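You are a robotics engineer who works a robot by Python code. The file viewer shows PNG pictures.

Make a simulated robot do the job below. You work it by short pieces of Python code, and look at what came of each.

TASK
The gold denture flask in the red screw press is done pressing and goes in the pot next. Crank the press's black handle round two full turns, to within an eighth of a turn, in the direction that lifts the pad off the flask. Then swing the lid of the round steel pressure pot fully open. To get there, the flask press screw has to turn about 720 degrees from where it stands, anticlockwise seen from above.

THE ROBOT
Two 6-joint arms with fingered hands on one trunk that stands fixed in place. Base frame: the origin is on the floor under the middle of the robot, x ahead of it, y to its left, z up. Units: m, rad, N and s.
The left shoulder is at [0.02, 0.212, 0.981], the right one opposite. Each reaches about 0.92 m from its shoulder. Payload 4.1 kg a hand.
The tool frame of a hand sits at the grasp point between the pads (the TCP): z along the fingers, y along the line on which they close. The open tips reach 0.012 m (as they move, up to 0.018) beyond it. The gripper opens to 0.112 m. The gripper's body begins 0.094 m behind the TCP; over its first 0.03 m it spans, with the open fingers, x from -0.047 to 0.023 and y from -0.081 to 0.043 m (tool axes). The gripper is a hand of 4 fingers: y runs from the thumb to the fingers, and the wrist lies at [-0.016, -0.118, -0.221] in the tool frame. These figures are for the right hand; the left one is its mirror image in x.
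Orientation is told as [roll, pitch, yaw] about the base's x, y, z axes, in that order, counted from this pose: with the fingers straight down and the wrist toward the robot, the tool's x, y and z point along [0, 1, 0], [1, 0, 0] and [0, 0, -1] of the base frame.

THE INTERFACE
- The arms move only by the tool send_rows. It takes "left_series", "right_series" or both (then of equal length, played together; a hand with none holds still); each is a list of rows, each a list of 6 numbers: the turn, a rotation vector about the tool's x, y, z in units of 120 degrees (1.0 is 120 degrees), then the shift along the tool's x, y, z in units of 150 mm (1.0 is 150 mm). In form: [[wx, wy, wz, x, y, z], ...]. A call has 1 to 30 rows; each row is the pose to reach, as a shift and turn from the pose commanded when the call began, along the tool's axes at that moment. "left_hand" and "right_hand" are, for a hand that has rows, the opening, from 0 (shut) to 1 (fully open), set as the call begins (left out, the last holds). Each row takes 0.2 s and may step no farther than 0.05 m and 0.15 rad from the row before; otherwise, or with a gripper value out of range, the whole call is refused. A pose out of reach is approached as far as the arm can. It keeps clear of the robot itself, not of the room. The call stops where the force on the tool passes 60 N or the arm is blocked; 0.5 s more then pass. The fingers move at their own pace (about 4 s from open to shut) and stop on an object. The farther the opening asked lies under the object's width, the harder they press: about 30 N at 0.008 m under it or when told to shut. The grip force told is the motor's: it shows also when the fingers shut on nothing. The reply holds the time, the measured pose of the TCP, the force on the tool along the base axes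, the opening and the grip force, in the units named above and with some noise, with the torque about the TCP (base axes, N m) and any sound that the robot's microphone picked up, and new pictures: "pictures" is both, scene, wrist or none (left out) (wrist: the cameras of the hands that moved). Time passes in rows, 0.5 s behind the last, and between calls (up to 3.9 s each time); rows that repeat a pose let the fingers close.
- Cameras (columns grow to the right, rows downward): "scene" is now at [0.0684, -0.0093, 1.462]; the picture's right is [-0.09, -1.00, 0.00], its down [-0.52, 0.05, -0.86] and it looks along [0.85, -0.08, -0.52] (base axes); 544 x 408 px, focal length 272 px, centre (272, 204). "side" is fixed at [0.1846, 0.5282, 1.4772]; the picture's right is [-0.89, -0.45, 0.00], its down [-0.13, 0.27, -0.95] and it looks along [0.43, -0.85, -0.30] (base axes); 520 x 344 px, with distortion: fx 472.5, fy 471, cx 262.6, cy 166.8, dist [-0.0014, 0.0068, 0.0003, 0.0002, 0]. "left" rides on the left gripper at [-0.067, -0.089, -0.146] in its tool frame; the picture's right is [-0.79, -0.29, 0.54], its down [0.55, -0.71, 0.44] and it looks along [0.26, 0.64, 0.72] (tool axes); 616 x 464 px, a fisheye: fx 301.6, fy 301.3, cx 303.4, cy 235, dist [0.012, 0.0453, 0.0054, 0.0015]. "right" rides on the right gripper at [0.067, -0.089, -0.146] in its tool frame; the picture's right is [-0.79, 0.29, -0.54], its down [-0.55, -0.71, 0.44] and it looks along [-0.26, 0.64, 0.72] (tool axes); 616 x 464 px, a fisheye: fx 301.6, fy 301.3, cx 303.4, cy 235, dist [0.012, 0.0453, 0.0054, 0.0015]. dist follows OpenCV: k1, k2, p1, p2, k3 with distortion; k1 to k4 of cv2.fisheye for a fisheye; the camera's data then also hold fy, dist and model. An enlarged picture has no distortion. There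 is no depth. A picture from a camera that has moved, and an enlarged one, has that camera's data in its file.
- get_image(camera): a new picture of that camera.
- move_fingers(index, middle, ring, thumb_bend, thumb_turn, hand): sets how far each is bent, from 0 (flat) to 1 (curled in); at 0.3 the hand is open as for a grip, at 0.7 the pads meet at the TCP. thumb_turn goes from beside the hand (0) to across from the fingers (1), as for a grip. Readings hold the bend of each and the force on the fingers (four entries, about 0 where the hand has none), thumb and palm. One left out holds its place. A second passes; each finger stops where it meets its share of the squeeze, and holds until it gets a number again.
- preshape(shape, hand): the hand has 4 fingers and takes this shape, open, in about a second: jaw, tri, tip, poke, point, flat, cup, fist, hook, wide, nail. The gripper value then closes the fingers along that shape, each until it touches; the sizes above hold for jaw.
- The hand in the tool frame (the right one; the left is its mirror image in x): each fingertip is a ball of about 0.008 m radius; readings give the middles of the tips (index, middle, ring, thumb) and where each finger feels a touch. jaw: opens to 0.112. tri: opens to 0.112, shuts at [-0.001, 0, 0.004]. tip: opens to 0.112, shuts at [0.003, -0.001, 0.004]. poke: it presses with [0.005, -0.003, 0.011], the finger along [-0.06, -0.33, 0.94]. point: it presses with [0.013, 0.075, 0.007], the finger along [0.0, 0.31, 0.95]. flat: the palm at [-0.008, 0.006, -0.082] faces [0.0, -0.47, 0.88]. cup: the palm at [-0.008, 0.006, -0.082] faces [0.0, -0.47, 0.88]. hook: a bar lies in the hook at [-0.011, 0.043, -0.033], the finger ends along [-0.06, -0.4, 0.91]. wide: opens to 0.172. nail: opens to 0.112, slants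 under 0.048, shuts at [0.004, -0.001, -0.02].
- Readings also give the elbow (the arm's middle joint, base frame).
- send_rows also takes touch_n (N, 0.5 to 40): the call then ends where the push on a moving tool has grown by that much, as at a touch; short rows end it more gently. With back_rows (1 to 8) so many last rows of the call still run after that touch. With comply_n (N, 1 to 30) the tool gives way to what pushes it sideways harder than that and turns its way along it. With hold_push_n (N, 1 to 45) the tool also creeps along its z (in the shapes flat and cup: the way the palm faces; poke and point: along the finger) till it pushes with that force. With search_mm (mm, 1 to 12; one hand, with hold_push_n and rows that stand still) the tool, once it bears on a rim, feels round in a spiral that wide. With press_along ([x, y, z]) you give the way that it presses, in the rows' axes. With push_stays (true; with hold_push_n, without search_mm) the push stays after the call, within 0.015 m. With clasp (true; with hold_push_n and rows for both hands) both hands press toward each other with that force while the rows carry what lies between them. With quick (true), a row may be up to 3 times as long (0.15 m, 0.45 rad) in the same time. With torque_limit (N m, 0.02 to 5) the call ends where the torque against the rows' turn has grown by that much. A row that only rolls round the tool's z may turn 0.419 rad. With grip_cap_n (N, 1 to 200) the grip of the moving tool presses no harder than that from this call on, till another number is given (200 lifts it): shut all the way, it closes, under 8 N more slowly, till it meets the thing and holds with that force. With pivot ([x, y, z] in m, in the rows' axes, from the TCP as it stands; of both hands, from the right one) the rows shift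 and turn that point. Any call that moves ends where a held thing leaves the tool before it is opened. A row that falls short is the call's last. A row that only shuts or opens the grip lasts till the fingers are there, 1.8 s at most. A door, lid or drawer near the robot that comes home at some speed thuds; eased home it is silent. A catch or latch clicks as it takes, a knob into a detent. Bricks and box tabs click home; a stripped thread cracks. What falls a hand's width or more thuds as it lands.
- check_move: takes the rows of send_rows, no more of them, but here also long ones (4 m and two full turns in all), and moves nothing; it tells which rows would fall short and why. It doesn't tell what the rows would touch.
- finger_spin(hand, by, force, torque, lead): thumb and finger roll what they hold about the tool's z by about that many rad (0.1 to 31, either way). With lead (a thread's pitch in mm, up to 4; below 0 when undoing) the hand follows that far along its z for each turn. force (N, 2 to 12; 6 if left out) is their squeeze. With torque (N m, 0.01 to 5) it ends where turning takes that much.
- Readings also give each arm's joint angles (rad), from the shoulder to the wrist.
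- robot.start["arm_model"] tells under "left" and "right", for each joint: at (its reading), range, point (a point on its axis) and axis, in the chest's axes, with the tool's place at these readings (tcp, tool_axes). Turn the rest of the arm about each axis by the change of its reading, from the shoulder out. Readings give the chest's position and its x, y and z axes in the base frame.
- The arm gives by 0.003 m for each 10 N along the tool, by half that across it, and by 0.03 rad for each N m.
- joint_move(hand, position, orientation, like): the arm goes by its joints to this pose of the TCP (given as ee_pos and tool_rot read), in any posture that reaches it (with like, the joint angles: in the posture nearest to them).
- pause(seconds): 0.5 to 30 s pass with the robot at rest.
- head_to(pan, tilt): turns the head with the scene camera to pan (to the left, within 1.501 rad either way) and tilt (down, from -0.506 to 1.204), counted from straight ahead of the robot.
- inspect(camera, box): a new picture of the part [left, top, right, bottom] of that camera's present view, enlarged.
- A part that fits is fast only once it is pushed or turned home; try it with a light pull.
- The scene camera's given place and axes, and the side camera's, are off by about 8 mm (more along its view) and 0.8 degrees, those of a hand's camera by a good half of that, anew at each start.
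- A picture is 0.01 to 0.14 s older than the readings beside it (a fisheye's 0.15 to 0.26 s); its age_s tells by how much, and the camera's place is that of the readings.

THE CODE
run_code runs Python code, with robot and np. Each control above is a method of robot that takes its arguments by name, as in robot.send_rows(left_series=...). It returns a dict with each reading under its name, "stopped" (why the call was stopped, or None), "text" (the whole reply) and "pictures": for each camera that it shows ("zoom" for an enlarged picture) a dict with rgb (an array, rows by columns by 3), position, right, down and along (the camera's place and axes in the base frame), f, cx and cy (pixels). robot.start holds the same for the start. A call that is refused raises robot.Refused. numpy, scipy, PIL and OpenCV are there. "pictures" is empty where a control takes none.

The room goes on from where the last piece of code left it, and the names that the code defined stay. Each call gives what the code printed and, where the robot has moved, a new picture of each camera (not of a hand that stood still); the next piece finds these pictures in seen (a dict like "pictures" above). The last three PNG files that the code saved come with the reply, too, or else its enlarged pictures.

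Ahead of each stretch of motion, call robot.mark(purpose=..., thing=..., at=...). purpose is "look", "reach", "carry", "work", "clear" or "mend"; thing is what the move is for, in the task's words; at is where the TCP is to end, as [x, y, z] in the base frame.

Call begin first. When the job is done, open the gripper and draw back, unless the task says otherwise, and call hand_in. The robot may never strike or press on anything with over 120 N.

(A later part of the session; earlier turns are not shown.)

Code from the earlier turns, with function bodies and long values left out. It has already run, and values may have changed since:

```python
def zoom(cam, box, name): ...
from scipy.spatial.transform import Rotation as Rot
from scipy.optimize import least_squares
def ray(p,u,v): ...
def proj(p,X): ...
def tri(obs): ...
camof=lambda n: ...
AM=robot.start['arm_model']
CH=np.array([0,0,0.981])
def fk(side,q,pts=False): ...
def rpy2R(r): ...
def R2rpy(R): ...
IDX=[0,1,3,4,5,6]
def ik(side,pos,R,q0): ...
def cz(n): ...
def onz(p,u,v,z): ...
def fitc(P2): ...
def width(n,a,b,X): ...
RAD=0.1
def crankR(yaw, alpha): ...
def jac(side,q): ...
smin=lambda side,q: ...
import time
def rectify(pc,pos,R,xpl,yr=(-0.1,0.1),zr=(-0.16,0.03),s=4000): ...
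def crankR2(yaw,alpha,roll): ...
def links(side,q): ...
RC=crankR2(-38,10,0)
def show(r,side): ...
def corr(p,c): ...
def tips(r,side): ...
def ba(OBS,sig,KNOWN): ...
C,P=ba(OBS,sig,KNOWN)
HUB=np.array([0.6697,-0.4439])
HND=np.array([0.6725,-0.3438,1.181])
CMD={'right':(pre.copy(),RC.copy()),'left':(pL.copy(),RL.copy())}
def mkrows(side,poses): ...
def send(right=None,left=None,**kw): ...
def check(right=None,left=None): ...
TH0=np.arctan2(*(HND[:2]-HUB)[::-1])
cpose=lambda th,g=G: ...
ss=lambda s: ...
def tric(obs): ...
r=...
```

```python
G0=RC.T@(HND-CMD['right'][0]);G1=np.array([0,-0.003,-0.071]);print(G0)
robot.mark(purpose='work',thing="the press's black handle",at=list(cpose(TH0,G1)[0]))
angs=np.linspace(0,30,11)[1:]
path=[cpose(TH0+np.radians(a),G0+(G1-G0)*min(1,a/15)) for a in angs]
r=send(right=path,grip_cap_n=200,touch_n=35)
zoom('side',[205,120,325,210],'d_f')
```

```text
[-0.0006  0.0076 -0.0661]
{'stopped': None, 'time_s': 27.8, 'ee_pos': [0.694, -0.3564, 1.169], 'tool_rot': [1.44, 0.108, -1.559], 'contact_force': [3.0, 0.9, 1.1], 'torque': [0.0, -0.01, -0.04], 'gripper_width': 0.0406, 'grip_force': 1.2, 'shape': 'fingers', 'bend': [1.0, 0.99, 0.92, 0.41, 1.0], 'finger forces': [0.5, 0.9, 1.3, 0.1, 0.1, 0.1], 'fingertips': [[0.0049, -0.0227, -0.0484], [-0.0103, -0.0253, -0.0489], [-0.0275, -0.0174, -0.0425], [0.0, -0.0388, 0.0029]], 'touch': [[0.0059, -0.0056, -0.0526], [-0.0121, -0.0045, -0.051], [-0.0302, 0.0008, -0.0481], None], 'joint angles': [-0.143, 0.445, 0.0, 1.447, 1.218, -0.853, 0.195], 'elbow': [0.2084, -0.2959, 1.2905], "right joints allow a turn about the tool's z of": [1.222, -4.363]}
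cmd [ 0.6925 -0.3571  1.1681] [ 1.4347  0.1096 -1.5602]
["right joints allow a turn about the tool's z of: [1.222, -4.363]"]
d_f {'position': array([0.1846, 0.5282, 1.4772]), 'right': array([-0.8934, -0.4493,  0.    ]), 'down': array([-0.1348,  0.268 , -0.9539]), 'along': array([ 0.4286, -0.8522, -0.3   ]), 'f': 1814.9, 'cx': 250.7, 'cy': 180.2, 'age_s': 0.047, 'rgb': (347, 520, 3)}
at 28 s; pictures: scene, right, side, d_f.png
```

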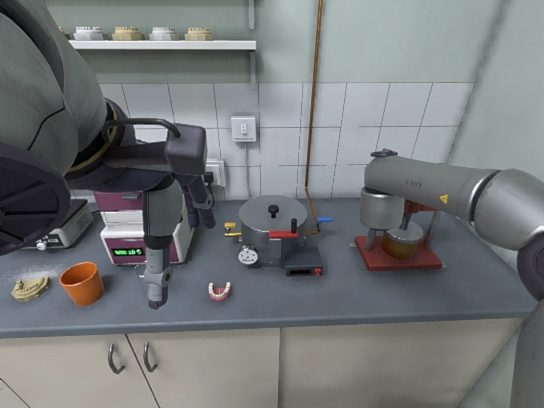

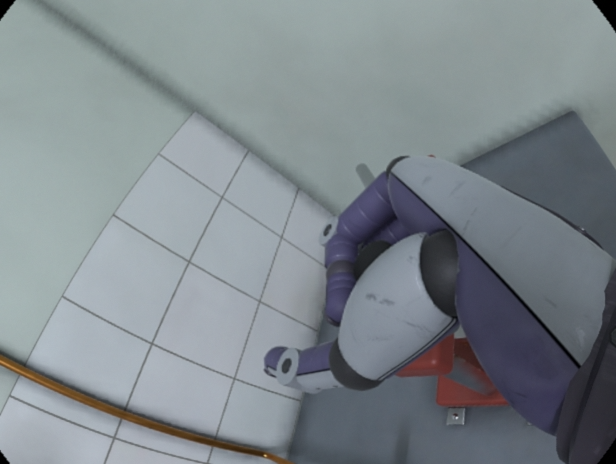

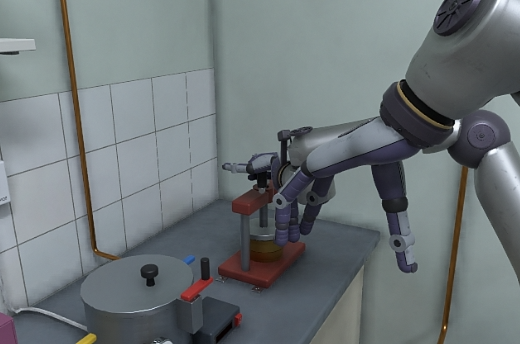

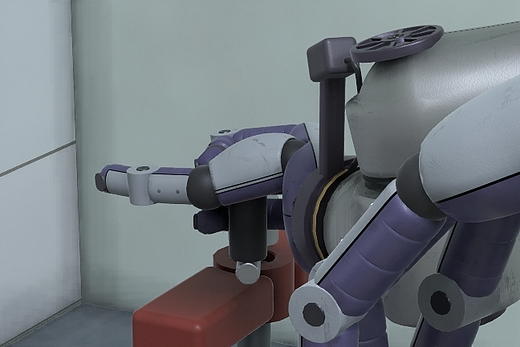

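```python
path=[cpose(TH0+np.radians(a),G1) for a in np.arange(40,181,10)]
r=send(right=path)
zoom('side',[205,120,325,210],'d_f')
print(proj(cz('d_f'),P['barn']),proj(cz('d_f'),P['hub']))
```

```text
{'stopped': None, 'time_s': 31.3, 'ee_pos': [0.7314, -0.5492, 1.1689], 'tool_rot': [1.435, 0.104, -1.543], 'contact_force': [-4.3, -5.3, 1.9], 'torque': [-0.02, 0.1, 0.56], 'gripper_width': 0.0425, 'grip_force': 3.0, 'shape': 'fingers', 'bend': [1.0, 1.0, 0.92, 0.42, 1.0], 'finger forces': [0.0, 0.0, 0.0, 0.1, 0.2, 7.0], 'fingertips': [[0.0054, -0.0208, -0.0509], [-0.0111, -0.025, -0.0497], [-0.0281, -0.0186, -0.0436], [0.0099, -0.0407, 0.0021]], 'joint angles': [0.276, 0.553, 0.0, 0.99, 1.552, -0.356, -0.272], 'elbow': [0.2364, -0.3727, 1.2384], "right joints allow a turn about the tool's z of": [0.0, 0.0]}
cmd [ 0.7373 -0.545   1.1681] [ 1.4347  0.1096 -1.5602]
["right joints allow a turn about the tool's z of: [0.0, 0.0]"]
d_f {'position': array([0.1846, 0.5282, 1.4772]), 'right': array([-0.8934, -0.4493,  0.    ]), 'down': array([-0.1348,  0.268 , -0.9539]), 'along': array([ 0.4286, -0.8522, -0.3   ]), 'f': 1814.9, 'cx': 250.7, 'cy': 180.2, 'age_s': 0.026, 'rgb': (347, 520, 3)}
[162.793 266.513] [253.3252 196.3272]
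at 31 s; pictures: scene, right, side, d_f.png
```

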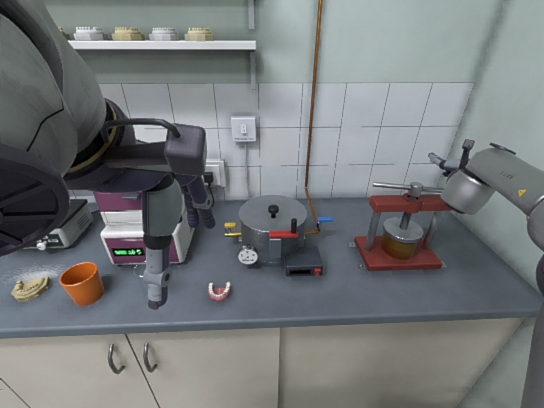

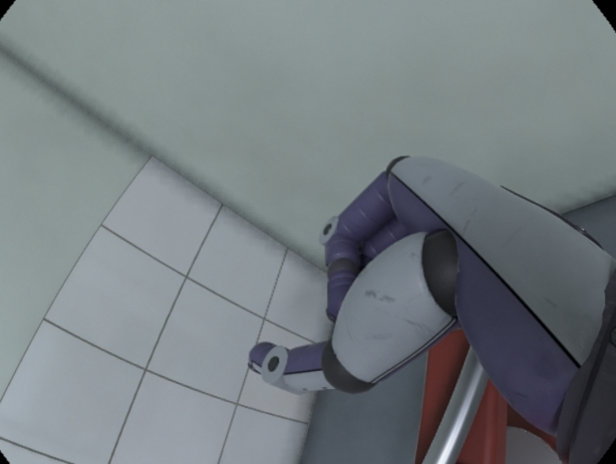

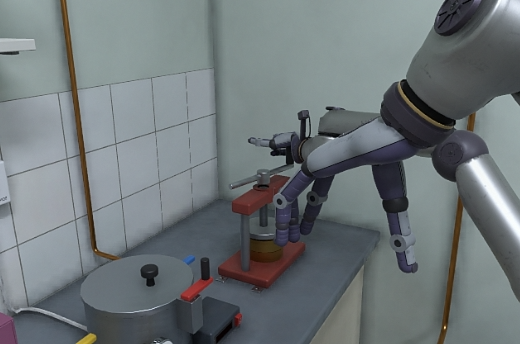

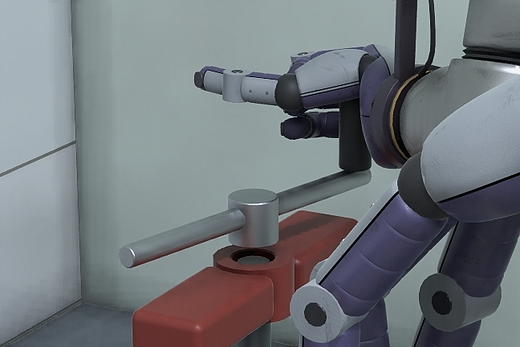

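```python
E=onz(cz('d_f'),126,257,1.1146);th=np.arctan2(*(HUB-E[:2])[::-1]);print(E,np.degrees(th)%360,np.linalg.norm(E[:2]-HUB))
pm=np.array(r['right_ee_pos']);Rm=rpy2R(r['right_tool_rot'])
for z in[1.183,1.15]:print(Rm.T@(np.r_[HUB+RAD*np.array([np.cos(th),np.sin(th)]),z]-pm))
print(smin('right',r['right_joint angles']))
for yaw in [-38,-42,-46]:
    R=crankR2(yaw,10,0);q=r['right_joint angles'];S=[];Q=[]
    for a in np.arange(180,541,20):
        t=TH0+np.radians(a);q,e=ik('right',np.r_[HUB+RAD*np.array([np.cos(t),np.sin(t)]),1.178]-R@G1,R,q);S.append(smin('right',q) if e<1e-4 else -1);Q.append(q[3])
    print(yaw,np.round(S,3),min(Q))
```

```text
[ 0.7018 -0.3398  1.1146] 252.87413049841155 0.10888794655999948
[ 0.0003 -0.0137 -0.0917]
[-0.0322 -0.0102 -0.0873]
0.029110699846982783
-38 [0.032 0.032 0.033 0.03  0.027 0.033 0.043 0.052 0.06  0.066 0.069 0.07  0.067 0.061 0.055 0.047 0.04  0.034 0.032] 0.34445804959953996
-42 [0.038 0.038 0.035 0.026 0.018 0.028 0.042 0.055 0.064 0.071 0.075 0.076 0.073 0.068 0.061 0.054 0.047 0.042 0.038] 0.21045310941136605
-46 [ 0.045  0.042  0.035  0.014 -1.     0.01   0.038  0.055  0.067  0.075  0.08   0.081  0.079  0.074  0.068  0.061  0.054  0.049  0.045] 0.03491000218874832
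at 31 s; pictures: none, as the robot has not moved
```

```python
from scipy.interpolate import CubicSpline
tab=np.array([[253,-0.004,-0.086],[290,0.0,-0.083],[320,0.004,-0.075],[350,0.004,-0.069],[420,0.003,-0.068],[480,-0.003,-0.072],[530,-0.009,-0.081],[570,-0.009,-0.087],[613,-0.004,-0.086]])
Gs=CubicSpline(tab[:,0],tab[:,1:],bc_type='periodic')
def cp(deg,z=1.176):
    t=np.radians(deg);R=crankR2(-39+3*np.cos(t-np.radians(30)),10,0)
    return (np.r_[HUB+RAD*np.array([np.cos(t),np.sin(t)]),z]-R@np.r_[0,Gs(deg)],R)
path=[cp(a) for a in np.linspace(268,478,22)]
print(path[0][0]-CMD['right'][0]);c=check(right=path)
assert 'every row is in reach' in c['text']
r=send(right=path)
zoom('side',[205,120,325,210],'d_f')
zoom('scene',[350,180,460,275],'s_f')
```

```text
[ 0.0134 -0.0029 -0.0039]
every row is in reach
right fingertips at the last pose, as now bent (base frame): [[0.645, -0.339, 1.181], [0.643, -0.333, 1.165], [0.647, -0.338, 1.147], [0.698, -0.319, 1.18]]
{'stopped': None, 'time_s': 36.2, 'ee_pos': [0.694, -0.3558, 1.1659], 'tool_rot': [1.438, 0.11, -1.571], 'contact_force': [2.3, 0.8, 0.9], 'torque': [0.03, -0.05, -0.05], 'gripper_width': 0.0407, 'grip_force': 1.4, 'shape': 'fingers', 'bend': [1.0, 1.0, 0.92, 0.42, 1.0], 'finger forces': [0.2, 0.6, 1.6, 0.0, 0.0, 0.1], 'fingertips': [[0.0051, -0.0222, -0.0493], [-0.0111, -0.0245, -0.0503], [-0.0281, -0.0186, -0.0436], [-0.0002, -0.0397, 0.0024]], 'touch': [None, [-0.0111, -0.003, -0.0524], [-0.0297, -0.0003, -0.0496], None], 'joint angles': [-0.147, 0.452, 0.0, 1.443, 1.225, -0.867, 0.197], 'elbow': [0.2106, -0.2953, 1.2913], "right joints allow a turn about the tool's z of": [1.222, -4.363]}
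cmd [ 0.6938 -0.3576  1.166 ] [ 1.4347  0.1096 -1.5758]
["right joints allow a turn about the tool's z of: [1.222, -4.363]"]
d_f {'position': array([0.1846, 0.5282, 1.4772]), 'right': array([-0.8934, -0.4493,  0.    ]), 'down': array([-0.1348,  0.268 , -0.9539]), 'along': array([ 0.4286, -0.8522, -0.3   ]), 'f': 1814.9, 'cx': 250.7, 'cy': 180.2, 'age_s': 0.044, 'rgb': (347, 520, 3)}
s_f {'position': array([ 0.0685, -0.0092,  1.462 ]), 'right': array([-0.094 , -0.9956,  0.    ]), 'down': array([-0.5155,  0.0487, -0.8555]), 'along': array([ 0.8517, -0.0805, -0.5178]), 'f': 1168.7, 'cx': -299.2, 'cy': 103.1, 'age_s': 0.045, 'rgb': (408, 544, 3)}
at 36 s; pictures: scene, right, side, d_f.png, s_f.png
```

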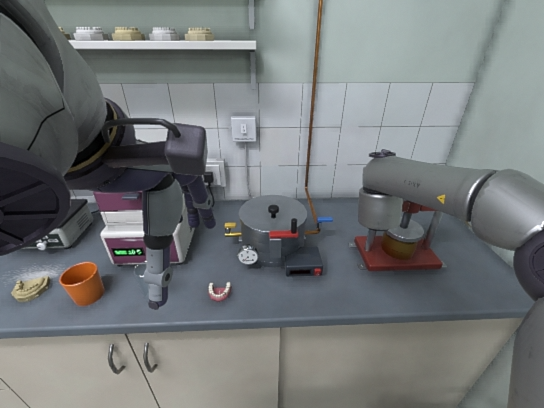

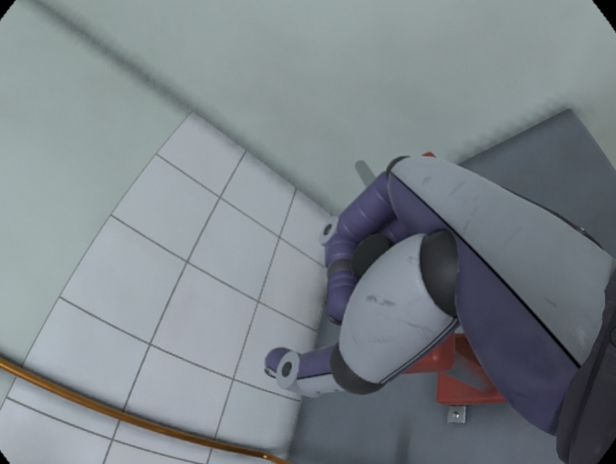

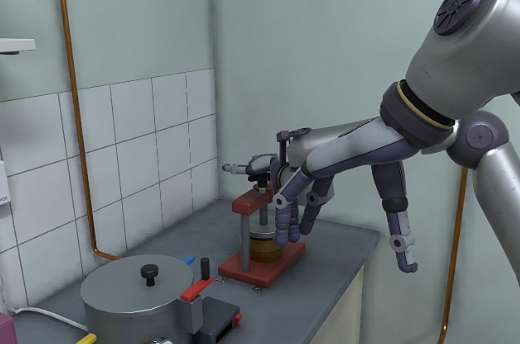

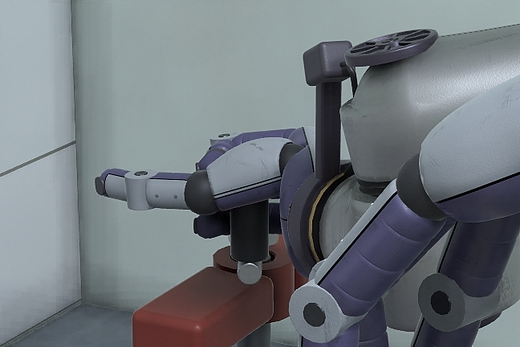

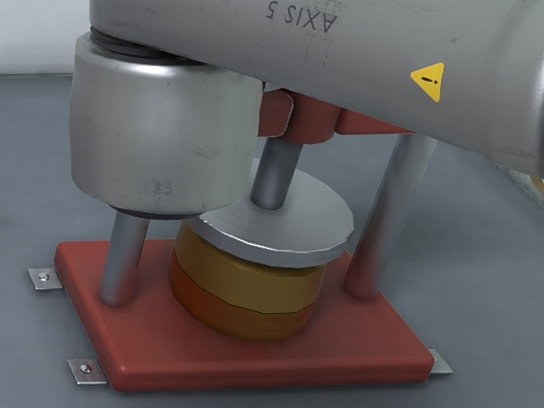

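```python
END=np.degrees(TH0)+720
path=[cp(a) for a in np.r_[np.linspace(478,END-5,30)[1:],END]]
c=check(right=path)
assert 'every row is in reach' in c['text']
robot.mark(purpose='work',thing="the press's black handle",at=list(path[-1][0]))
r=send(right=path)
zoom('side',[205,120,325,210],'d_f')
zoom('scene',[350,180,460,275],'s_f')
print(proj(cz('d_f'),P['barn']))
```

```text
every row is in reach
right fingertips at the last pose, as now bent (base frame): [[0.692, -0.322, 1.181], [0.69, -0.319, 1.166], [0.694, -0.323, 1.147], [0.743, -0.302, 1.171]]
{'stopped': None, 'time_s': 42.7, 'ee_pos': [0.7419, -0.3396, 1.1682], 'tool_rot': [1.433, 0.116, -1.551], 'contact_force': [3.5, 0.8, -0.2], 'torque': [0.04, -0.11, -0.06], 'gripper_width': 0.0415, 'grip_force': 1.1, 'shape': 'fingers', 'bend': [1.0, 1.0, 0.93, 0.43, 1.0], 'finger forces': [0.0, 0.0, 2.8, 0.0, 0.0, 0.0], 'fingertips': [[0.0061, -0.0207, -0.0514], [-0.0111, -0.0245, -0.0503], [-0.0281, -0.0186, -0.0452], [-0.0002, -0.0397, 0.0024]], 'touch': [None, None, [-0.0313, 0.0062, -0.048], None], 'joint angles': [-0.147, 0.574, 0.0, 1.222, 1.312, -0.817, 0.066], 'elbow': [0.2501, -0.2815, 1.2677], "right joints allow a turn about the tool's z of": [1.222, -4.189]}
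cmd [ 0.741  -0.3407  1.1668] [ 1.4347  0.1096 -1.5502]
["right joints allow a turn about the tool's z of: [1.222, -4.189]"]
d_f {'position': array([0.1846, 0.5282, 1.4772]), 'right': array([-0.8934, -0.4493,  0.    ]), 'down': array([-0.1348,  0.268 , -0.9539]), 'along': array([ 0.4286, -0.8522, -0.3   ]), 'f': 1814.9, 'cx': 250.7, 'cy': 180.2, 'age_s': 0.034, 'rgb': (347, 520, 3)}
s_f {'position': array([ 0.0686, -0.0093,  1.462 ]), 'right': array([-0.0941, -0.9956,  0.    ]), 'down': array([-0.5155,  0.0487, -0.8555]), 'along': array([ 0.8517, -0.0805, -0.5178]), 'f': 1168.7, 'cx': -299.2, 'cy': 103.1, 'age_s': 0.035, 'rgb': (408, 544, 3)}
[162.793 266.513]
at 43 s; pictures: scene, right, side, d_f.png, s_f.png
```

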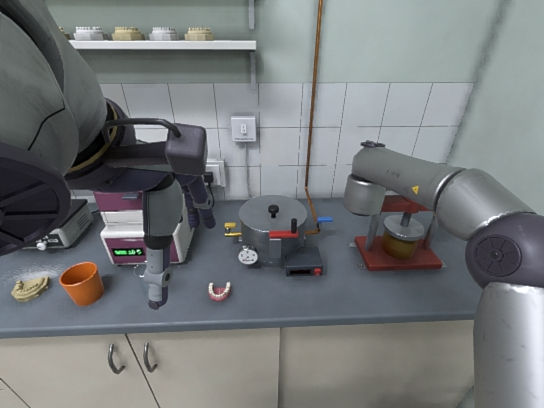

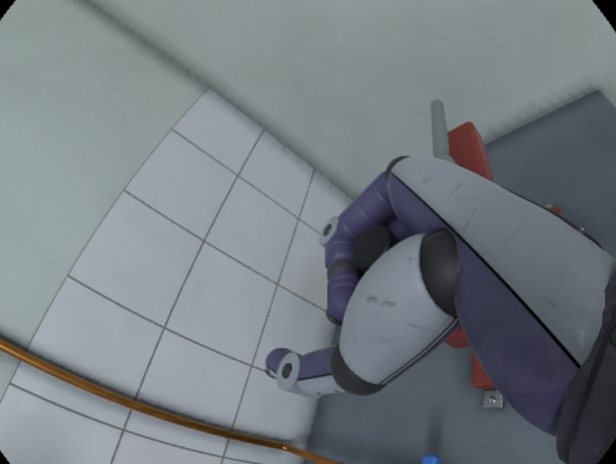

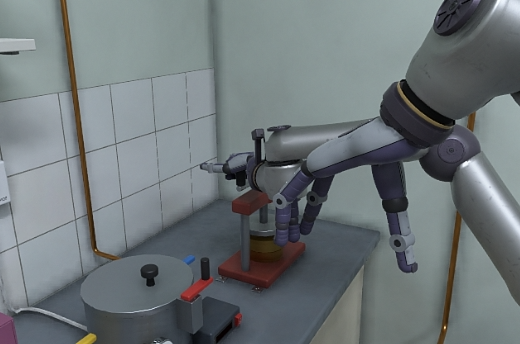

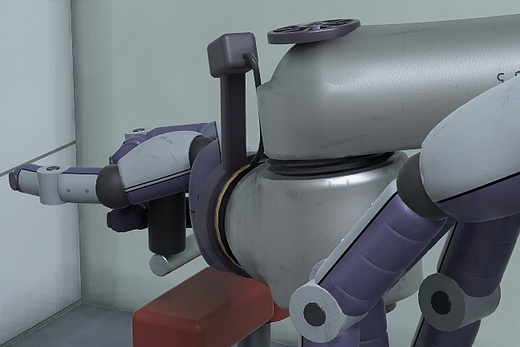

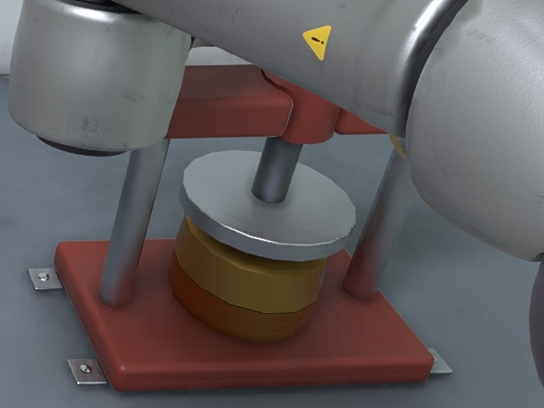

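```python
E=onz(cz('d_f'),159,266,1.1146);print('crank',720+np.degrees(np.arctan2(*(E[:2]-HUB)[::-1])-np.arctan2(*(P['barn'][:2]-HUB)[::-1])))
a=[onz(cz('s_lid'),*uv,1.0125) for uv in [(45,158),(58,120),(88,89),(140,64),(197,48),(262,43),(325,46),(385,61),(435,85),(470,115),(485,150),(483,190),(458,226),(50,196),(77,232),(128,261),(195,280)]]
b=[onz(cz('d_lid'),*uv,1.0125) for uv in [(36,172),(40,137),(68,100),(118,70),(182,47),(250,35),(315,37),(372,50),(412,77),(428,112),(51,203),(88,225),(146,236),(214,234),(285,221),(348,197)]]
print(fitc(a),fitc(b))
YAWP=np.radians(-2.4);FW=np.array([np.cos(YAWP),np.sin(YAWP),0]);AX=np.array([-np.sin(YAWP),np.cos(YAWP),0]);UP=np.array([0,0,1.])
LC=np.array([0.7433,-0.0658,1.0125]);HG=LC+0.1*FW-0.008*UP;KN=np.array([0.7138,-0.0652,1.038])
Rl=lambda phi:Rot.from_rotvec(AX*np.radians(phi)).as_matrix()
lidpt=lambda X,phi:HG+Rl(phi)@(X-HG)
def knobR(el,yaw=0):
    z=FW*np.cos(np.radians(el))-UP*np.sin(np.radians(el));y=-AX
    return Rot.from_euler('z',yaw,degrees=True).as_matrix()@np.c_[np.cross(y,z),y,z]
TIPL=np.array([-0.003,-0.001,0.004])
rng=np.random.default_rng(0)
def allik(side,p,R,n=14):
    rg=np.array(AM[side]['range']);out=[]
    for i in range(n):
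        q0=np.array([0,0.5,0,1.2,rng.uniform(-2.8,2.8),rng.uniform(-1.8,1.8),rng.uniform(-3,3)])
        q,e=ik(side,p,R,q0)
        if e<1e-4 and not any(np.abs(q-o).max()<0.05 for o in out): out.append(q)
    return out
for el in [36,42]:
  for yaw in [0,-12,12]:
    R=knobR(el,yaw)
    for q in allik('left',KN-R@TIPL,R):
        S=[];qq=q
        for phi in [0,10,20,25,30,35,40]:
            qq,e=ik('left',lidpt(KN,phi)-R@TIPL,R,qq);S.append(smin('left',qq) if e<1e-4 else -1)
        print(el,yaw,q.round(2),np.round(S,3))
```

```text
crank 718.7197500521581
(array([ 0.7431, -0.0667,  0.1025]), np.float64(0.001144421266218748)) (array([ 0.7431, -0.064 ,  0.1009]), np.float64(0.0021779038550957808))
36 0 [-0.49  0.83  0.    1.13  0.25  0.35 -1.8 ] [ 0.045  0.054  0.061  0.054  0.044  0.029 -1.   ]
36 0 [-0.35  0.79  0.    1.44 -1.93 -0.21  0.28] [0.013 0.019 0.029 0.033 0.034 0.029 0.002]
36 -12 [-0.26  0.84  0.    1.28 -2.19 -0.51  0.4 ] [ 0.033  0.036  0.036  0.031  0.02  -1.    -1.   ]
36 -12 [-0.41  0.88  0.    0.92  0.52  0.66 -2.15] [ 0.063  0.058  0.043  0.03  -1.    -1.    -1.   ]
36 12 [-0.37  0.79  0.    1.42 -2.42 -0.01  0.89] [0.006 0.004 0.019 0.026 0.032 0.034 0.027]
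42 0 [-0.49  0.87  0.    0.99  0.18  0.52 -1.66] [ 0.065  0.058  0.042  0.028 -1.    -1.    -1.   ]
42 0 [-0.3   0.85  0.    1.19 -2.57 -0.42  0.96] [ 0.031  0.038  0.037  0.029 -1.    -1.    -1.   ]
42 -12 [-0.42  0.94  0.    0.75  0.4   0.82 -1.97] [ 0.053  0.039 -1.    -1.    -1.    -1.    -1.   ]
42 -12 [-0.24  0.9   0.    1.05 -2.48 -0.68  0.76] [ 0.04   0.037  0.016 -1.    -1.    -1.    -1.   ]
42 12 [-0.55  0.83  0.    1.24 -0.45  0.27 -0.91] [ 0.021  0.034  0.041  0.039  0.03  -1.    -1.   ]
at 43 s; pictures: none, as the robot has not moved
```

```python
TH_L=0.010;R_L=0.102
def sd_lid(X,phi):
    Y=(np.atleast_2d(X)-HG)@Rl(phi)+HG-LC
    a=np.hypot(Y[:,0],Y[:,1])-R_L;b=np.abs(Y[:,2]+TH_L/2)-TH_L/2
    return np.minimum(np.maximum(a,b),0)+np.hypot(np.maximum(a,0),np.maximum(b,0)),Y
def seg(a,b,n): return [np.array(a)+(np.array(b)-np.array(a))*s for s in np.linspace(0,1,n)]
def handpts(w):
    h=w/2+0.008;F=[];tipsF=[]
    for xt,xb,dz in[(0.009,0.013,0),(-0.011,-0.011,0),(-0.031,-0.035,-0.004)]:
        tip=[xt,h,0.004+dz];pip=[(xt+xb)/2,0.040+0.48*h,-0.034-0.17*h+dz];k=[xb,0.033,-0.083]
        F+=seg(tip,pip,8)+seg(pip,k,6)[1:];tipsF.append(tip)
    T=seg([0,-h,0.002],[0.002,-0.024-0.45*h,-0.055],8)+seg([0.002,-0.024-0.45*h,-0.055],[0.004,-0.035,-0.10],5)[1:]
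    Pm=[[x,0.006+0.88*u,-0.092+0.47*u] for x in(-0.04,-0.015,0.012) for u in(-0.04,-0.02,0,0.02)]
    return np.array(F),np.array(tipsF),np.array(T),np.array(Pm)
W=0.05;F_,TF_,T_,PM_=handpts(W)
def forkpose(phi,psi,tau,rho,gam,rin,gap=0.0):
    # psi: heading in the lid's plane, tau: fingers tipped toward the lid's top side, rho: roll
    z=FW*np.cos(np.radians(psi))+AX*np.sin(np.radians(psi));B=np.c_[np.cross(UP,z),UP,z]
    R=Rl(phi)@B@Rot.from_euler('XZ',[-tau,rho],degrees=True).as_matrix()
    t=LC+rin*(-np.cos(np.radians(gam))*FW-np.sin(np.radians(gam))*AX)-UP*(TH_L+0.008+gap)
    return lidpt(t,phi)-R@T_[0],R
def report(phi,pose,q):
    p,R=pose;q,e=ik('right',p,R,q)
    sF,_=sd_lid(p+F_@R.T,phi);sT,_=sd_lid(p+T_@R.T,phi);sP,_=sd_lid(p+PM_@R.T,phi);_,Y=sd_lid(p+TF_@R.T,phi)
    print(phi,'e%.4f s%.3f'%(e,smin('right',q)),q[IDX].round(2),'F%.3f T%.3f P%.3f'%(sF.min()-.009,sT[1:].min()-.008,sP.min()),'tips r',np.hypot(Y[:,0],Y[:,1]).round(3),'h',Y[:,2].round(3),'wr',links('right',q)['wrist'].round(3))
    return q
for gam,psi in[(45,35),(55,45),(65,55)]:
  print(gam,psi);q=np.array([-0.1,0.5,0,1.6,-0.5,-1,1])
  for phi,tau in [(30,0),(45,8),(60,17),(75,27),(90,38),(100,45),(110,52)]:
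    q=report(phi,forkpose(phi,psi,tau,0,gam,0.075-0.025*(phi-30)/80),q)
```

```text
45 35
30 e0.0000 s0.093 [-0.11  0.63  1.79 -0.46 -0.94  0.28] F0.039 T0.001 P0.068 tips r [0.072 0.076 0.088] h [0.048 0.048 0.048] wr [ 0.505 -0.251  1.085]
45 e0.0000 s0.070 [-0.17  0.62  1.61 -0.36 -0.65  0.38] F0.038 T0.002 P0.064 tips r [0.077 0.08  0.091] h [0.048 0.048 0.047] wr [ 0.527 -0.24   1.136]
60 e0.0000 s0.040 [-0.22  0.67  1.35 -0.19 -0.34  0.36] F0.036 T0.003 P0.061 tips r [0.082 0.085 0.096] h [0.046 0.046 0.045] wr [ 0.555 -0.226  1.179]
75 e0.0150 s0.000 [-0.22  0.79  0.97  0.13 -0.02  0.13] F0.031 T0.004 P0.059 tips r [0.088 0.091 0.101] h [0.042 0.042 0.04 ] wr [ 0.591 -0.224  1.202]
90 e0.0000 s0.007 [-0.2   0.92  0.87 -1.45  0.16  1.76] F0.024 T0.006 P0.057 tips r [0.094 0.097 0.106] h [0.035 0.035 0.033] wr [ 0.624 -0.185  1.236]
100 e0.0151 s0.000 [-0.27  1.11  0.45 -0.87  0.42  1.18] F0.018 T0.006 P0.057 tips r [0.098 0.1   0.108] h [0.03  0.03  0.027] wr [ 0.636 -0.168  1.236]
110 e0.0387 s0.000 [-0.27  1.13  0.46 -1.04  0.46  1.36] F0.012 T0.007 P0.059 tips r [0.1   0.102 0.11 ] h [0.024 0.024 0.021] wr [ 0.64  -0.153  1.226]
55 45
30 e0.0000 s0.092 [-0.01  0.7   1.7  -0.74 -1.02  0.55] F0.039 T0.001 P0.068 tips r [0.072 0.076 0.088] h [0.048 0.048 0.048] wr [ 0.536 -0.288  1.067]
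45 e0.0000 s0.076 [-0.07  0.69  1.57 -0.65 -0.78  0.71] F0.038 T0.002 P0.064 tips r [0.077 0.08  0.091] h [0.048 0.048 0.047] wr [ 0.55  -0.275  1.111]
60 e0.0000 s0.054 [-0.13  0.71  1.39 -0.55 -0.51  0.8 ] F0.036 T0.003 P0.061 tips r [0.082 0.085 0.096] h [0.046 0.046 0.045] wr [ 0.57  -0.258  1.151]
75 e0.0000 s0.022 [-0.19  0.79  1.1  -0.28 -0.17  0.68] F0.031 T0.004 P0.059 tips r [0.088 0.091 0.101] h [0.042 0.042 0.04 ] wr [ 0.594 -0.235  1.185]
90 e0.0000 s0.006 [-0.06  0.91  0.87 -2.47 -0.02  2.92] F0.024 T0.006 P0.057 tips r [0.094 0.097 0.106] h [0.035 0.035 0.033] wr [ 0.623 -0.206  1.212]
100 e0.0058 s0.000 [-0.25  1.11  0.43 -0.76  0.4   1.24] F0.018 T0.006 P0.057 tips r [0.098 0.1   0.108] h [0.03  0.03  0.027] wr [ 0.64  -0.185  1.224]
110 e0.0289 s0.000 [-0.25  1.14  0.45 -0.99  0.46  1.48] F0.012 T0.007 P0.059 tips r [0.1   0.102 0.11 ] h [0.024 0.024 0.021] wr [ 0.644 -0.164  1.218]
65 55
30 e0.0000 s0.087 [ 0.08  0.81  1.54 -0.97 -1.12  0.81] F0.039 T0.001 P0.068 tips r [0.072 0.076 0.088] h [0.048 0.048 0.048] wr [ 0.572 -0.319  1.045]
45 e0.0000 s0.078 [ 0.02  0.78  1.47 -0.86 -0.91  0.98] F0.038 T0.002 P0.064 tips r [0.077 0.08  0.091] h [0.048 0.048 0.047] wr [ 0.577 -0.304  1.083]
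60 e0.0000 s0.063 [-0.05  0.78  1.37 -0.74 -0.66  1.09] F0.036 T0.003 P0.061 tips r [0.082 0.085 0.096] h [0.046 0.046 0.045] wr [ 0.587 -0.283  1.119]
75 e0.0000 s0.039 [-0.12  0.81  1.18 -0.55 -0.35  1.08] F0.031 T0.004 P0.059 tips r [0.088 0.091 0.101] h [0.042 0.042 0.04 ] wr [ 0.601 -0.256  1.153]
90 e0.0119 s0.000 [-0.18  0.94  0.79 -0.41  0.07  1.04] F0.024 T0.006 P0.057 tips r [0.094 0.097 0.106] h [0.035 0.035 0.033] wr [ 0.631 -0.235  1.189]
100 e0.0000 s0.006 [-0.18  1.01  0.76 -1.19  0.2   1.86] F0.018 T0.006 P0.057 tips r [0.098 0.1   0.108] h [0.03  0.03  0.027] wr [ 0.642 -0.199  1.206]
110 e0.0185 s0.000 [-0.24  1.14  0.45 -0.94  0.46  1.6 ] F0.012 T0.007 P0.059 tips r [0.1   0.102 0.11 ] h [0.024 0.024 0.021] wr [ 0.647 -0.174  1.21 ]
at 43 s; pictures: none, as the robot has not moved
```

```python
PRE={}
for side in AM:
    m=AM[side];A=np.array(m['axis'])[IDX];A/=np.linalg.norm(A,axis=1)[:,None]
    K=np.array([[[0,-a[2],a[1]],[a[2],0,-a[0]],[-a[1],a[0],0]] for a in A]);Pt=np.array(m['point'])[IDX]
    PRE[side]=(A,K,K@K,Pt,np.array(m['at'])[IDX],np.array(m['tcp']),np.array(m['tool_axes']).T,Pt[3]+A[3]*((Pt[4]-Pt[3])@A[3]))
def ffk(side,x):
    A,K,K2,Pt,at,tcp,TA,fe=PRE[side];R=np.eye(3);t=CH.copy();ax=[];ps=[]
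    for i in range(6):
        ax.append(R@A[i]);ps.append(R@Pt[i]+t)
        if i==4:f1=R@fe+t
        d=x[i]-at[i];M=np.eye(3)+np.sin(d)*K[i]+(1-np.cos(d))*K2[i]
        t=t+R@(Pt[i]-M@Pt[i]);R=R@M
    p=R@tcp+t;ax=np.array(ax);ps=np.array(ps)
    J=np.c_[np.cross(ax,p-ps),0.25*ax]
    return p,R@TA,np.linalg.svd(J,compute_uv=False)[-1]*np.sign(np.linalg.det(J)),ps,f1
def sdbox(X,lo,hi):
    d=np.maximum(np.array(lo)-X,X-np.array(hi));return np.linalg.norm(np.maximum(d,0),axis=-1)+np.minimum(d.max(-1),0)
def sdcyl(X,c,r,z0,z1):
    a=np.hypot(X[:,0]-c[0],X[:,1]-c[1])-r;b=np.abs(X[:,2]-(z0+z1)/2)-(z1-z0)/2
    return np.minimum(np.maximum(a,b),0)+np.hypot(np.maximum(a,0),np.maximum(b,0))
def sd_env(X):
    return np.min([sdcyl(X,LC,0.101,0.88,1.003),sdcyl(X,(0.622,-0.1095),0.009,1.0,1.065),sdbox(X,(0.61,-0.123,0.94),(0.645,-0.045,1.025)),
      sdbox(X,(0.64,-0.56,0.88),(0.70,-0.325,1.122)),sdcyl(X,(0.674,-0.344),0.011,1.1,1.183),sdbox(X,(0.715,-0.25,0.9),(0.76,-0.16,0.99))],axis=0)
def body(p,R,ps,f1,F,T,Pm):
    X=np.r_[p+np.r_[F,T,Pm,[[0.067,-0.089,-0.146],[-0.016,-0.06,-0.14]]]@R.T,[ps[5],ps[4],f1,(f1+ps[3])/2]]
    rad=np.r_[np.full(len(F),.01),np.full(8,.009),np.full(len(T)-8,.015),np.full(len(Pm),.015),.025,.036,.04,.052,.048,.045]
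    return X,rad
qn=np.array(r['right_joint angles'])[IDX];print(ffk('right',qn)[2])
pos=lambda v:np.maximum(v,0)
def optfork(W,phis,x0,sgn,pushto=93):
    F,TF,T,Pm=handpts(W)
    def one(x,phi):
        p,R,s,ps,f1=ffk('right',x)
        sT,YT=sd_lid(p+T@R.T,phi);sF,YF=sd_lid(p+F@R.T,phi);sP,_=sd_lid(p+Pm@R.T,phi);_,Y=sd_lid(p+TF@R.T,phi)
        X,rad=body(p,R,ps,f1,F,T,Pm)
        g=YT[0,2]+TH_L+0.008
        return np.r_[(g if phi<=pushto else pos(g))*2,pos(np.hypot(*YT[0,:2])-0.078),pos(YT[0,0]+0.01),pos(0.009-sT[1:]),pos(0.009-sF),pos(0.02-sP),
            pos(0.008-Y[1,2]),pos(np.hypot(*Y[1,:2])-(0.095 if phi>75 else 0.2)),0 if phi<=pushto else (sF.min()-0.009),
            pos(rad+0.012-sd_env(X)),pos(0.04-s*sgn)*0.5,pos(np.abs(x[5])-2.8),pos(0.5-x[2])*0.03]
    n=len(phis)
    def f(v):
        V=v.reshape(n,6);return np.r_[np.concatenate([one(V[i],phis[i]) for i in range(n)]),0.004*np.diff(V,axis=0).ravel(),0.008*np.diff(V,2,axis=0).ravel()]
    m=len(one(x0[0],phis[0]));S=np.zeros((len(f(x0.ravel())),6*n))
    for i in range(n):S[i*m:(i+1)*m,6*i:6*i+6]=1
    S[n*m:n*m+6*(n-1)]=np.abs(np.kron(np.diff(np.eye(n),axis=0),np.eye(6)))>0;S[n*m+6*(n-1):]=np.abs(np.kron(np.diff(np.eye(n),2,axis=0),np.eye(6)))>0
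    s=least_squares(f,x0.ravel(),jac_sparsity=S,max_nfev=60);V=s.x.reshape(n,6);print('cost',s.cost)
    for x,phi in zip(V,phis):
        p,R,sm,ps,f1=ffk('right',x);sT,YT=sd_lid(p+T@R.T,phi);sF,_=sd_lid(p+F@R.T,phi);_,Y=sd_lid(p+TF@R.T,phi);X,rad=body(p,R,ps,f1,F,T,Pm)
        print(phi,x.round(2),'s%.3f'%sm,'thumb',YT[0].round(3),'F%.3f'%(sF.min()-.009),'mid',Y[1].round(3),'env%.3f'%(sd_env(X)-rad).min(),'z',R[:,2].round(2),'y',R[:,1].round(2))
    return V
phis=[30,45,60,75,90,100,110]
lin=lambda a,b:np.linspace(a,b,len(phis))
for x0 in [lin([0,0.7,1.7,-0.8,-1.0,0.6],[0,1.1,0.7,-1.2,-0.5,2.3]),lin([0,0.7,1.7,2.3,1.0,-2.5],[0,1.1,0.7,1.5,0.5,-0.5])]:
    t=time.time();V=optfork(0.06,phis,x0,np.sign(ffk('right',x0[0])[2]));print(time.time()-t)
```

```text
-0.06595933645513458
cost 2.569338351351696e-06
30 [ 0.02  0.87  1.47 -0.88 -1.08  0.81] s-0.086 thumb [-0.014 -0.034 -0.018] F0.046 mid [-0.002 -0.043  0.057] env0.014 z [ 0.54  0.8  -0.27] y [ 0.52 -0.07  0.85]
45 [-0.02  0.9   1.35 -0.88 -0.98  0.88] s-0.078 thumb [-0.01  -0.022 -0.018] F0.031 mid [-0.017 -0.03   0.058] env0.012 z [ 0.54  0.8  -0.27] y [ 0.54 -0.07  0.84]
60 [-0.05  0.93  1.22 -0.87 -0.89  0.96] s-0.069 thumb [-0.01  -0.017 -0.018] F0.018 mid [-0.034 -0.027  0.054] env0.014 z [ 0.55  0.79 -0.27] y [ 0.56 -0.11  0.82]
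75 [-0.06  0.98  1.08 -0.83 -0.78  1.05] s-0.059 thumb [-0.01  -0.017 -0.018] F0.012 mid [-0.048 -0.033  0.047] env0.018 z [ 0.58  0.78 -0.25] y [ 0.59 -0.19  0.78]
90 [-0.06  1.04  0.93 -0.76 -0.66  1.15] s-0.050 thumb [-0.01  -0.039 -0.018] F0.013 mid [-0.057 -0.064  0.038] env0.012 z [ 0.62  0.76 -0.21] y [ 0.63 -0.32  0.7 ]
100 [-0.09  1.08  0.84 -0.67 -0.56  1.28] s-0.045 thumb [-0.019 -0.026 -0.028] F0.000 mid [-0.065 -0.059  0.024] env0.022 z [ 0.61  0.78 -0.13] y [ 0.69 -0.44  0.58]
110 [-0.09  1.13  0.76 -0.56 -0.46  1.42] s-0.040 thumb [-0.01 -0.04 -0.03] F-0.000 mid [-0.049 -0.081  0.022] env0.021 z [ 0.63  0.77 -0.05] y [ 0.73 -0.57  0.37]
1.8922092914581299
cost 0.0002928217727847024
30 [ 0.07  0.79  1.77  3.03  1.27 -2.17] s0.114 thumb [-0.042 -0.066 -0.018] F0.025 mid [-0.017 -0.128  0.02 ] env0.039 z [0.85 0.53 0.05] y [ 0.47 -0.79  0.39]
45 [ 0.04  0.84  1.59  3.02  1.12 -1.97] s0.106 thumb [-0.026 -0.048 -0.018] F0.006 mid [-0.001 -0.108  0.022] env0.023 z [0.8  0.58 0.14] y [ 0.54 -0.8   0.25]
60 [ 0.02  0.9   1.39  2.95  0.9  -1.73] s0.088 thumb [-0.017 -0.027 -0.018] F0.002 mid [ 0.012 -0.081  0.028] env0.015 z [0.74 0.65 0.2 ] y [ 0.65 -0.76  0.08]
75 [ 0.01  0.95  1.2   2.89  0.65 -1.43] s0.065 thumb [-0.01  -0.023 -0.018] F0.006 mid [ 0.024 -0.071  0.032] env0.012 z [0.71 0.66 0.25] y [ 0.7  -0.69 -0.16]
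90 [ 0.03  0.98  1.06  2.87  0.44 -1.09] s0.044 thumb [-0.01  -0.052 -0.018] F0.017 mid [ 0.031 -0.09   0.035] env0.018 z [0.75 0.58 0.33] y [ 0.66 -0.61 -0.44]
100 [ 0.03  0.84  1.19  2.7   0.41 -0.74] s0.038 thumb [-0.035 -0.07  -0.073] F-0.006 mid [ 0.005 -0.096 -0.013] env0.023 z [0.73 0.55 0.4 ] y [ 0.67 -0.47 -0.58]
110 [ 0.04  1.01  0.96  2.62  0.44 -0.41] s0.039 thumb [-0.018 -0.076 -0.057] F-0.000 mid [ 0.014 -0.088  0.011] env0.012 z [0.71 0.44 0.55] y [ 0.69 -0.3  -0.65]
1.611788272857666
at 43 s; pictures: none, as the robot has not moved
```

```python
print(tric({'s_pot':(412,145),'r_pot':(535,420),'l_pot':(388,137)}),tric({'s_pot':(465,145),'r_pot':(582,458),'l_pot':(446,85)}))
p0,Rr=CMD['right']
path=[(p0+np.array(d),Rr) for d in [(0.004,0,0.002),(0.005,0,0.012),(0.007,-0.001,0.028),(0.008,-0.002,0.048),(0.008,0,0.066),(0.006,0.004,0.078)]]
robot.mark(purpose='clear',thing="the press's black handle",at=list(path[-1][0]))
r=send(right=path)
if not r['stopped']:
    robot.mark(purpose='reach',thing="the lid of the pressure pot",at=list(KN))
    r=robot.preshape(shape='jaw',hand='right');show(r,'right')
    r=robot.preshape(shape='tip',hand='left');show(r,'left');show(r,'right')
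```

```text
(array([ 0.7573, -0.211 ,  0.9653]), np.float64(0.0008580881549712601)) (array([ 0.753 , -0.2557,  0.9662]), np.float64(0.0009683964270772179))
{'stopped': None, 'time_s': 44.3, 'ee_pos': [0.7476, -0.3396, 1.2455], 'tool_rot': [1.431, 0.115, -1.549], 'contact_force': [0.3, -1.1, 0.3], 'torque': [0.0, 0.03, -0.01], 'gripper_width': 0.0415, 'grip_force': 0.1, 'shape': 'fingers', 'bend': [1.0, 1.0, 0.93, 0.43, 1.0], 'finger forces': [0.1, 0.0, 0.0, 0.1, 0.0, 0.0], 'fingertips': [[0.0061, -0.0207, -0.0514], [-0.0111, -0.0245, -0.0503], [-0.0288, -0.018, -0.0458], [-0.0002, -0.0397, 0.0024]], 'joint angles': [-0.168, 0.56, 0.0, 0.972, 1.569, -0.803, -0.302], 'elbow': [0.2453, -0.2783, 1.2725], "right joints allow a turn about the tool's z of": [1.047, -3.491]}
cmd [ 0.747  -0.3367  1.2448] [ 1.4347  0.1096 -1.5502]
["right joints allow a turn about the tool's z of: [1.047, -3.491]"]
{'stopped': None, 'time_s': 45.2, 'ee_pos': [0.7477, -0.34, 1.245], 'tool_rot': [1.433, 0.115, -1.549], 'contact_force': [-0.2, -0.2, -0.4], 'torque': [0.01, 0.02, 0.0], 'gripper_width': 0.1036, 'grip_force': 0.0, 'shape': 'jaw', 'bend': [0.33, 0.35, 0.38, 0.34, 0.97], 'finger forces': [0.0, 0.0, 0.0, 0.1, 0.0, 0.0], 'fingertips': [[0.0109, 0.0571, 0.006], [-0.011, 0.0571, 0.0048], [-0.0329, 0.0528, 0.0021], [0.0008, -0.0632, 0.0017]], 'joint angles': [-0.166, 0.56, 0.0, 0.974, 1.566, -0.803, -0.298], 'elbow': [0.246, -0.2798, 1.2711]}
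{'stopped': None, 'time_s': 46.4, 'ee_pos': [0.3124, 0.0754, 1.2482], 'tool_rot': [-0.002, 0.001, -0.194], 'contact_force': [0.5, 0.4, 0.5], 'torque': [-0.01, 0.02, 0.02], 'gripper_width': 0.108, 'grip_force': 0.0, 'shape': 'tip', 'bend': [0.31, 0.89, 0.9, 0.3, 0.97], 'finger forces': [0.0, 0.1, 0.0, 0.0, 0.0, 0.0], 'fingertips': [[-0.0119, 0.062, 0.004], [0.0106, -0.0141, -0.0326], [0.027, -0.0195, -0.0375], [-0.0005, -0.0645, 0.0019]], 'joint angles': [-1.124, -0.026, 0.0, 1.672, -0.66, 1.405, 0.899], 'elbow': [0.0307, 0.3153, 1.3403]}
{'stopped': None, 'time_s': 46.4, 'ee_pos': [0.7476, -0.3399, 1.2451], 'tool_rot': [1.433, 0.115, -1.549], 'contact_force': [0.2, 0.6, 0.0], 'torque': [0.01, 0.01, -0.05], 'gripper_width': 0.1064, 'grip_force': 0.0, 'shape': 'jaw', 'bend': [0.3, 0.3, 0.3, 0.34, 0.98], 'finger forces': [0.1, 0.1, 0.0, 0.1, 0.0, 0.0], 'fingertips': [[0.0116, 0.0626, 0.0045], [-0.0108, 0.0629, 0.0052], [-0.0337, 0.0644, 0.0004], [-0.0001, -0.0647, 0.002]], 'joint angles': [-0.166, 0.56, 0.0, 0.974, 1.566, -0.803, -0.298], 'elbow': [0.2438, -0.2792, 1.2727]}
at 46 s; pictures: scene, right, left, side
```

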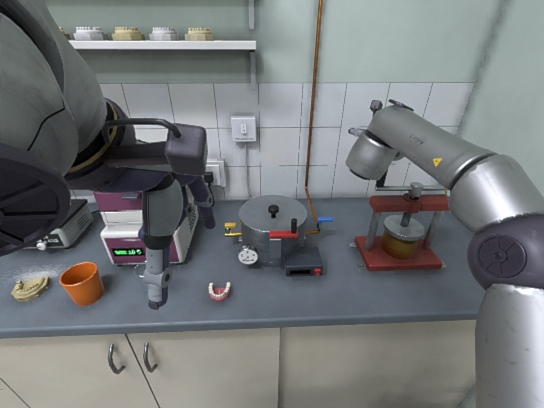

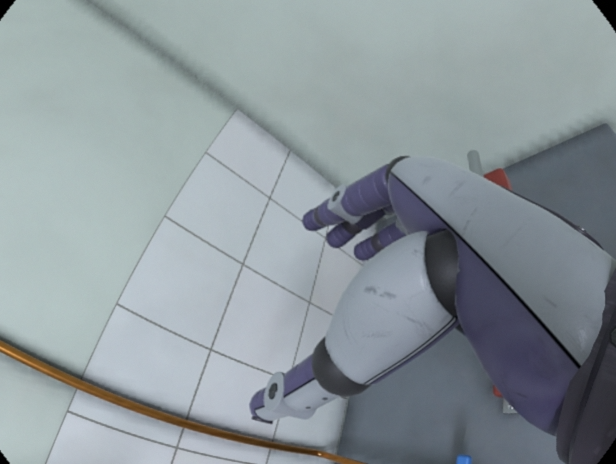

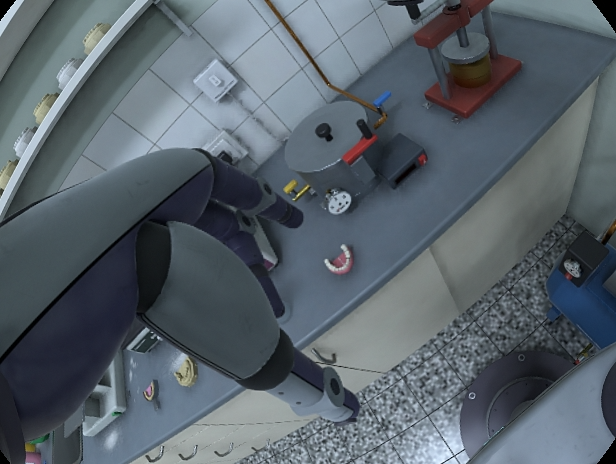

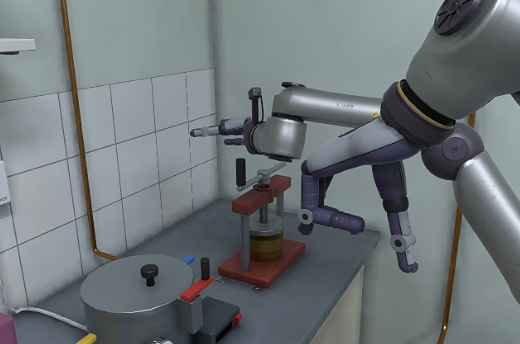

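```python
rlast=r
def lefthand(w):
    F,TF,T,Pm=handpts(w);F=list(F[:13])
    for x in(-0.011,-0.033):F+=seg([x,-0.017,-0.035],[x,0.036,-0.037],8)+seg([x,0.036,-0.037],[x,0.033,-0.083],6)[1:]
    return np.array(F),T,Pm
def bodyS(side,x,hp):
    p,R,s,ps,f1=ffk(side,x)
    if side=='left':R=R@np.diag([-1,1,1])
    return body(p,R,ps,f1,*hp)
def righthand(w):
    F,TF,T,Pm=handpts(w);return F,T,Pm
def armarm(a,b):
    D=np.linalg.norm(a[0][:,None]-b[0][None],axis=2)-a[1][:,None]-b[1][None];return D.min()
def fik(side,p,R,x0):
    rg=np.array(AM[side]['range'])[IDX]
    def f(x):
        pp,RR=ffk(side,x)[:2];E=RR@R.T
        return np.r_[pp-p,0.25*Rot.from_matrix(E).as_rotvec()]
    s=least_squares(f,np.clip(x0,rg[:,0]+1e-4,rg[:,1]-1e-4),bounds=(rg[:,0],rg[:,1]));return s.x,np.linalg.norm(s.fun)
RK=knobR(38)
xl0,e=fik('left',KN-RK@TIPL,RK,[-0.49,0.83,1.13,0.25,0.35,-1.8]);X,rad=bodyS('left',xl0,lefthand(0.058))
print('left grasp',xl0,e,'env',(sd_env(X)-rad).min(),'lid',(sd_lid(X,0)[0]-rad).min())
xl30,e=fik('left',lidpt(KN,30)-RK@TIPL,RK,xl0);BL=bodyS('left',xl30,lefthand(0.05))
print('left 30',xl30,e,ffk('left',xl30)[2],'lid',(sd_lid(BL[0],30)[0]-BL[1]).min())
W=0.06;F_,TF_,T_,PM_=handpts(W)
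for psi,tau,gam in[(50,0,65),(50,-8,65),(45,-8,60),(45,-8,70),(40,-8,70)]:
  for rin in[0.072,0.135]:
    pose=forkpose(30,psi,tau,0,gam,rin);x,e=fik('right',*pose,[0,0.8,1.5,-0.9,-1,0.8]);B=bodyS('right',x,righthand(W))
    print(psi,tau,gam,rin,x.round(2),round(e,4),'env%.3f'%(sd_env(B[0])-B[1]).min(),np.argmin(sd_env(B[0])-B[1]),'arm%.3f'%armarm(B,BL),'arm0 %.3f'%armarm(B,(X,rad)),'lid%.3f'%min((sd_lid(B[0],ph)[0]-B[1]).min() for ph in([30] if rin<.1 else range(0,35,3))),pose[0])
```

```text
left grasp [-0.4915  0.8382  1.0864  0.2223  0.4024 -1.7451] 1.1777851882392069e-09 env 0.010305694172974859 lid 0.010771447719018177
left 30 [-0.4987  0.9915  0.5804  0.1192  0.7493 -1.6226] 4.2856038237366535e-11 -0.03507291383565817 lid 0.009558439474765432
50 0 65 0.072 [ 0.04  0.77  1.58 -0.87 -1.06  0.7 ] 0.0 env0.025 65 arm0.016 arm0 0.020 lid-0.001 [ 0.7404 -0.1325  1.0946]
50 0 65 0.135 [ 0.14  0.68  1.65 -0.98 -1.1   0.77] 0.0 env-0.000 64 arm0.048 arm0 0.052 lid0.024 [ 0.715  -0.1886  1.1079]
50 -8 65 0.072 [ 0.05  0.75  1.52 -1.04 -0.91  0.86] 0.0 env0.017 66 arm0.015 arm0 0.020 lid-0.004 [ 0.7435 -0.1286  1.0928]
50 -8 65 0.135 [ 0.15  0.67  1.58 -1.15 -0.97  0.93] 0.0 env-0.008 64 arm0.042 arm0 0.052 lid0.024 [ 0.7181 -0.1847  1.1061]
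45 -8 60 0.072 [ 0.    0.7   1.6  -0.91 -0.84  0.72] 0.0 env0.035 65 arm0.008 arm0 0.017 lid-0.004 [ 0.739  -0.1257  1.0955]
45 -8 60 0.135 [ 0.1   0.6   1.68 -1.02 -0.9   0.79] 0.0 env0.014 64 arm0.036 arm0 0.045 lid0.024 [ 0.7094 -0.1791  1.1112]
45 -8 70 0.072 [ 0.02  0.73  1.55 -0.94 -0.84  0.74] 0.0 env0.027 65 arm0.020 arm0 0.023 lid-0.004 [ 0.7486 -0.1314  1.0898]
45 -8 70 0.135 [ 0.13  0.66  1.6  -1.06 -0.9   0.83] 0.0 env-0.006 64 arm0.050 arm0 0.059 lid0.024 [ 0.7275 -0.1898  1.1006]
40 -8 70 0.072 [-0.03  0.7   1.6  -0.8  -0.78  0.6 ] 0.0 env0.040 65 arm0.019 arm0 0.023 lid-0.004 [ 0.7488 -0.1316  1.0897]
40 -8 70 0.135 [ 0.09  0.62  1.65 -0.94 -0.83  0.7 ] 0.0 env0.006 64 arm0.051 arm0 0.059 lid0.024 [ 0.7276 -0.19    1.1005]
at 46 s; pictures: none, as the robot has not moved
```

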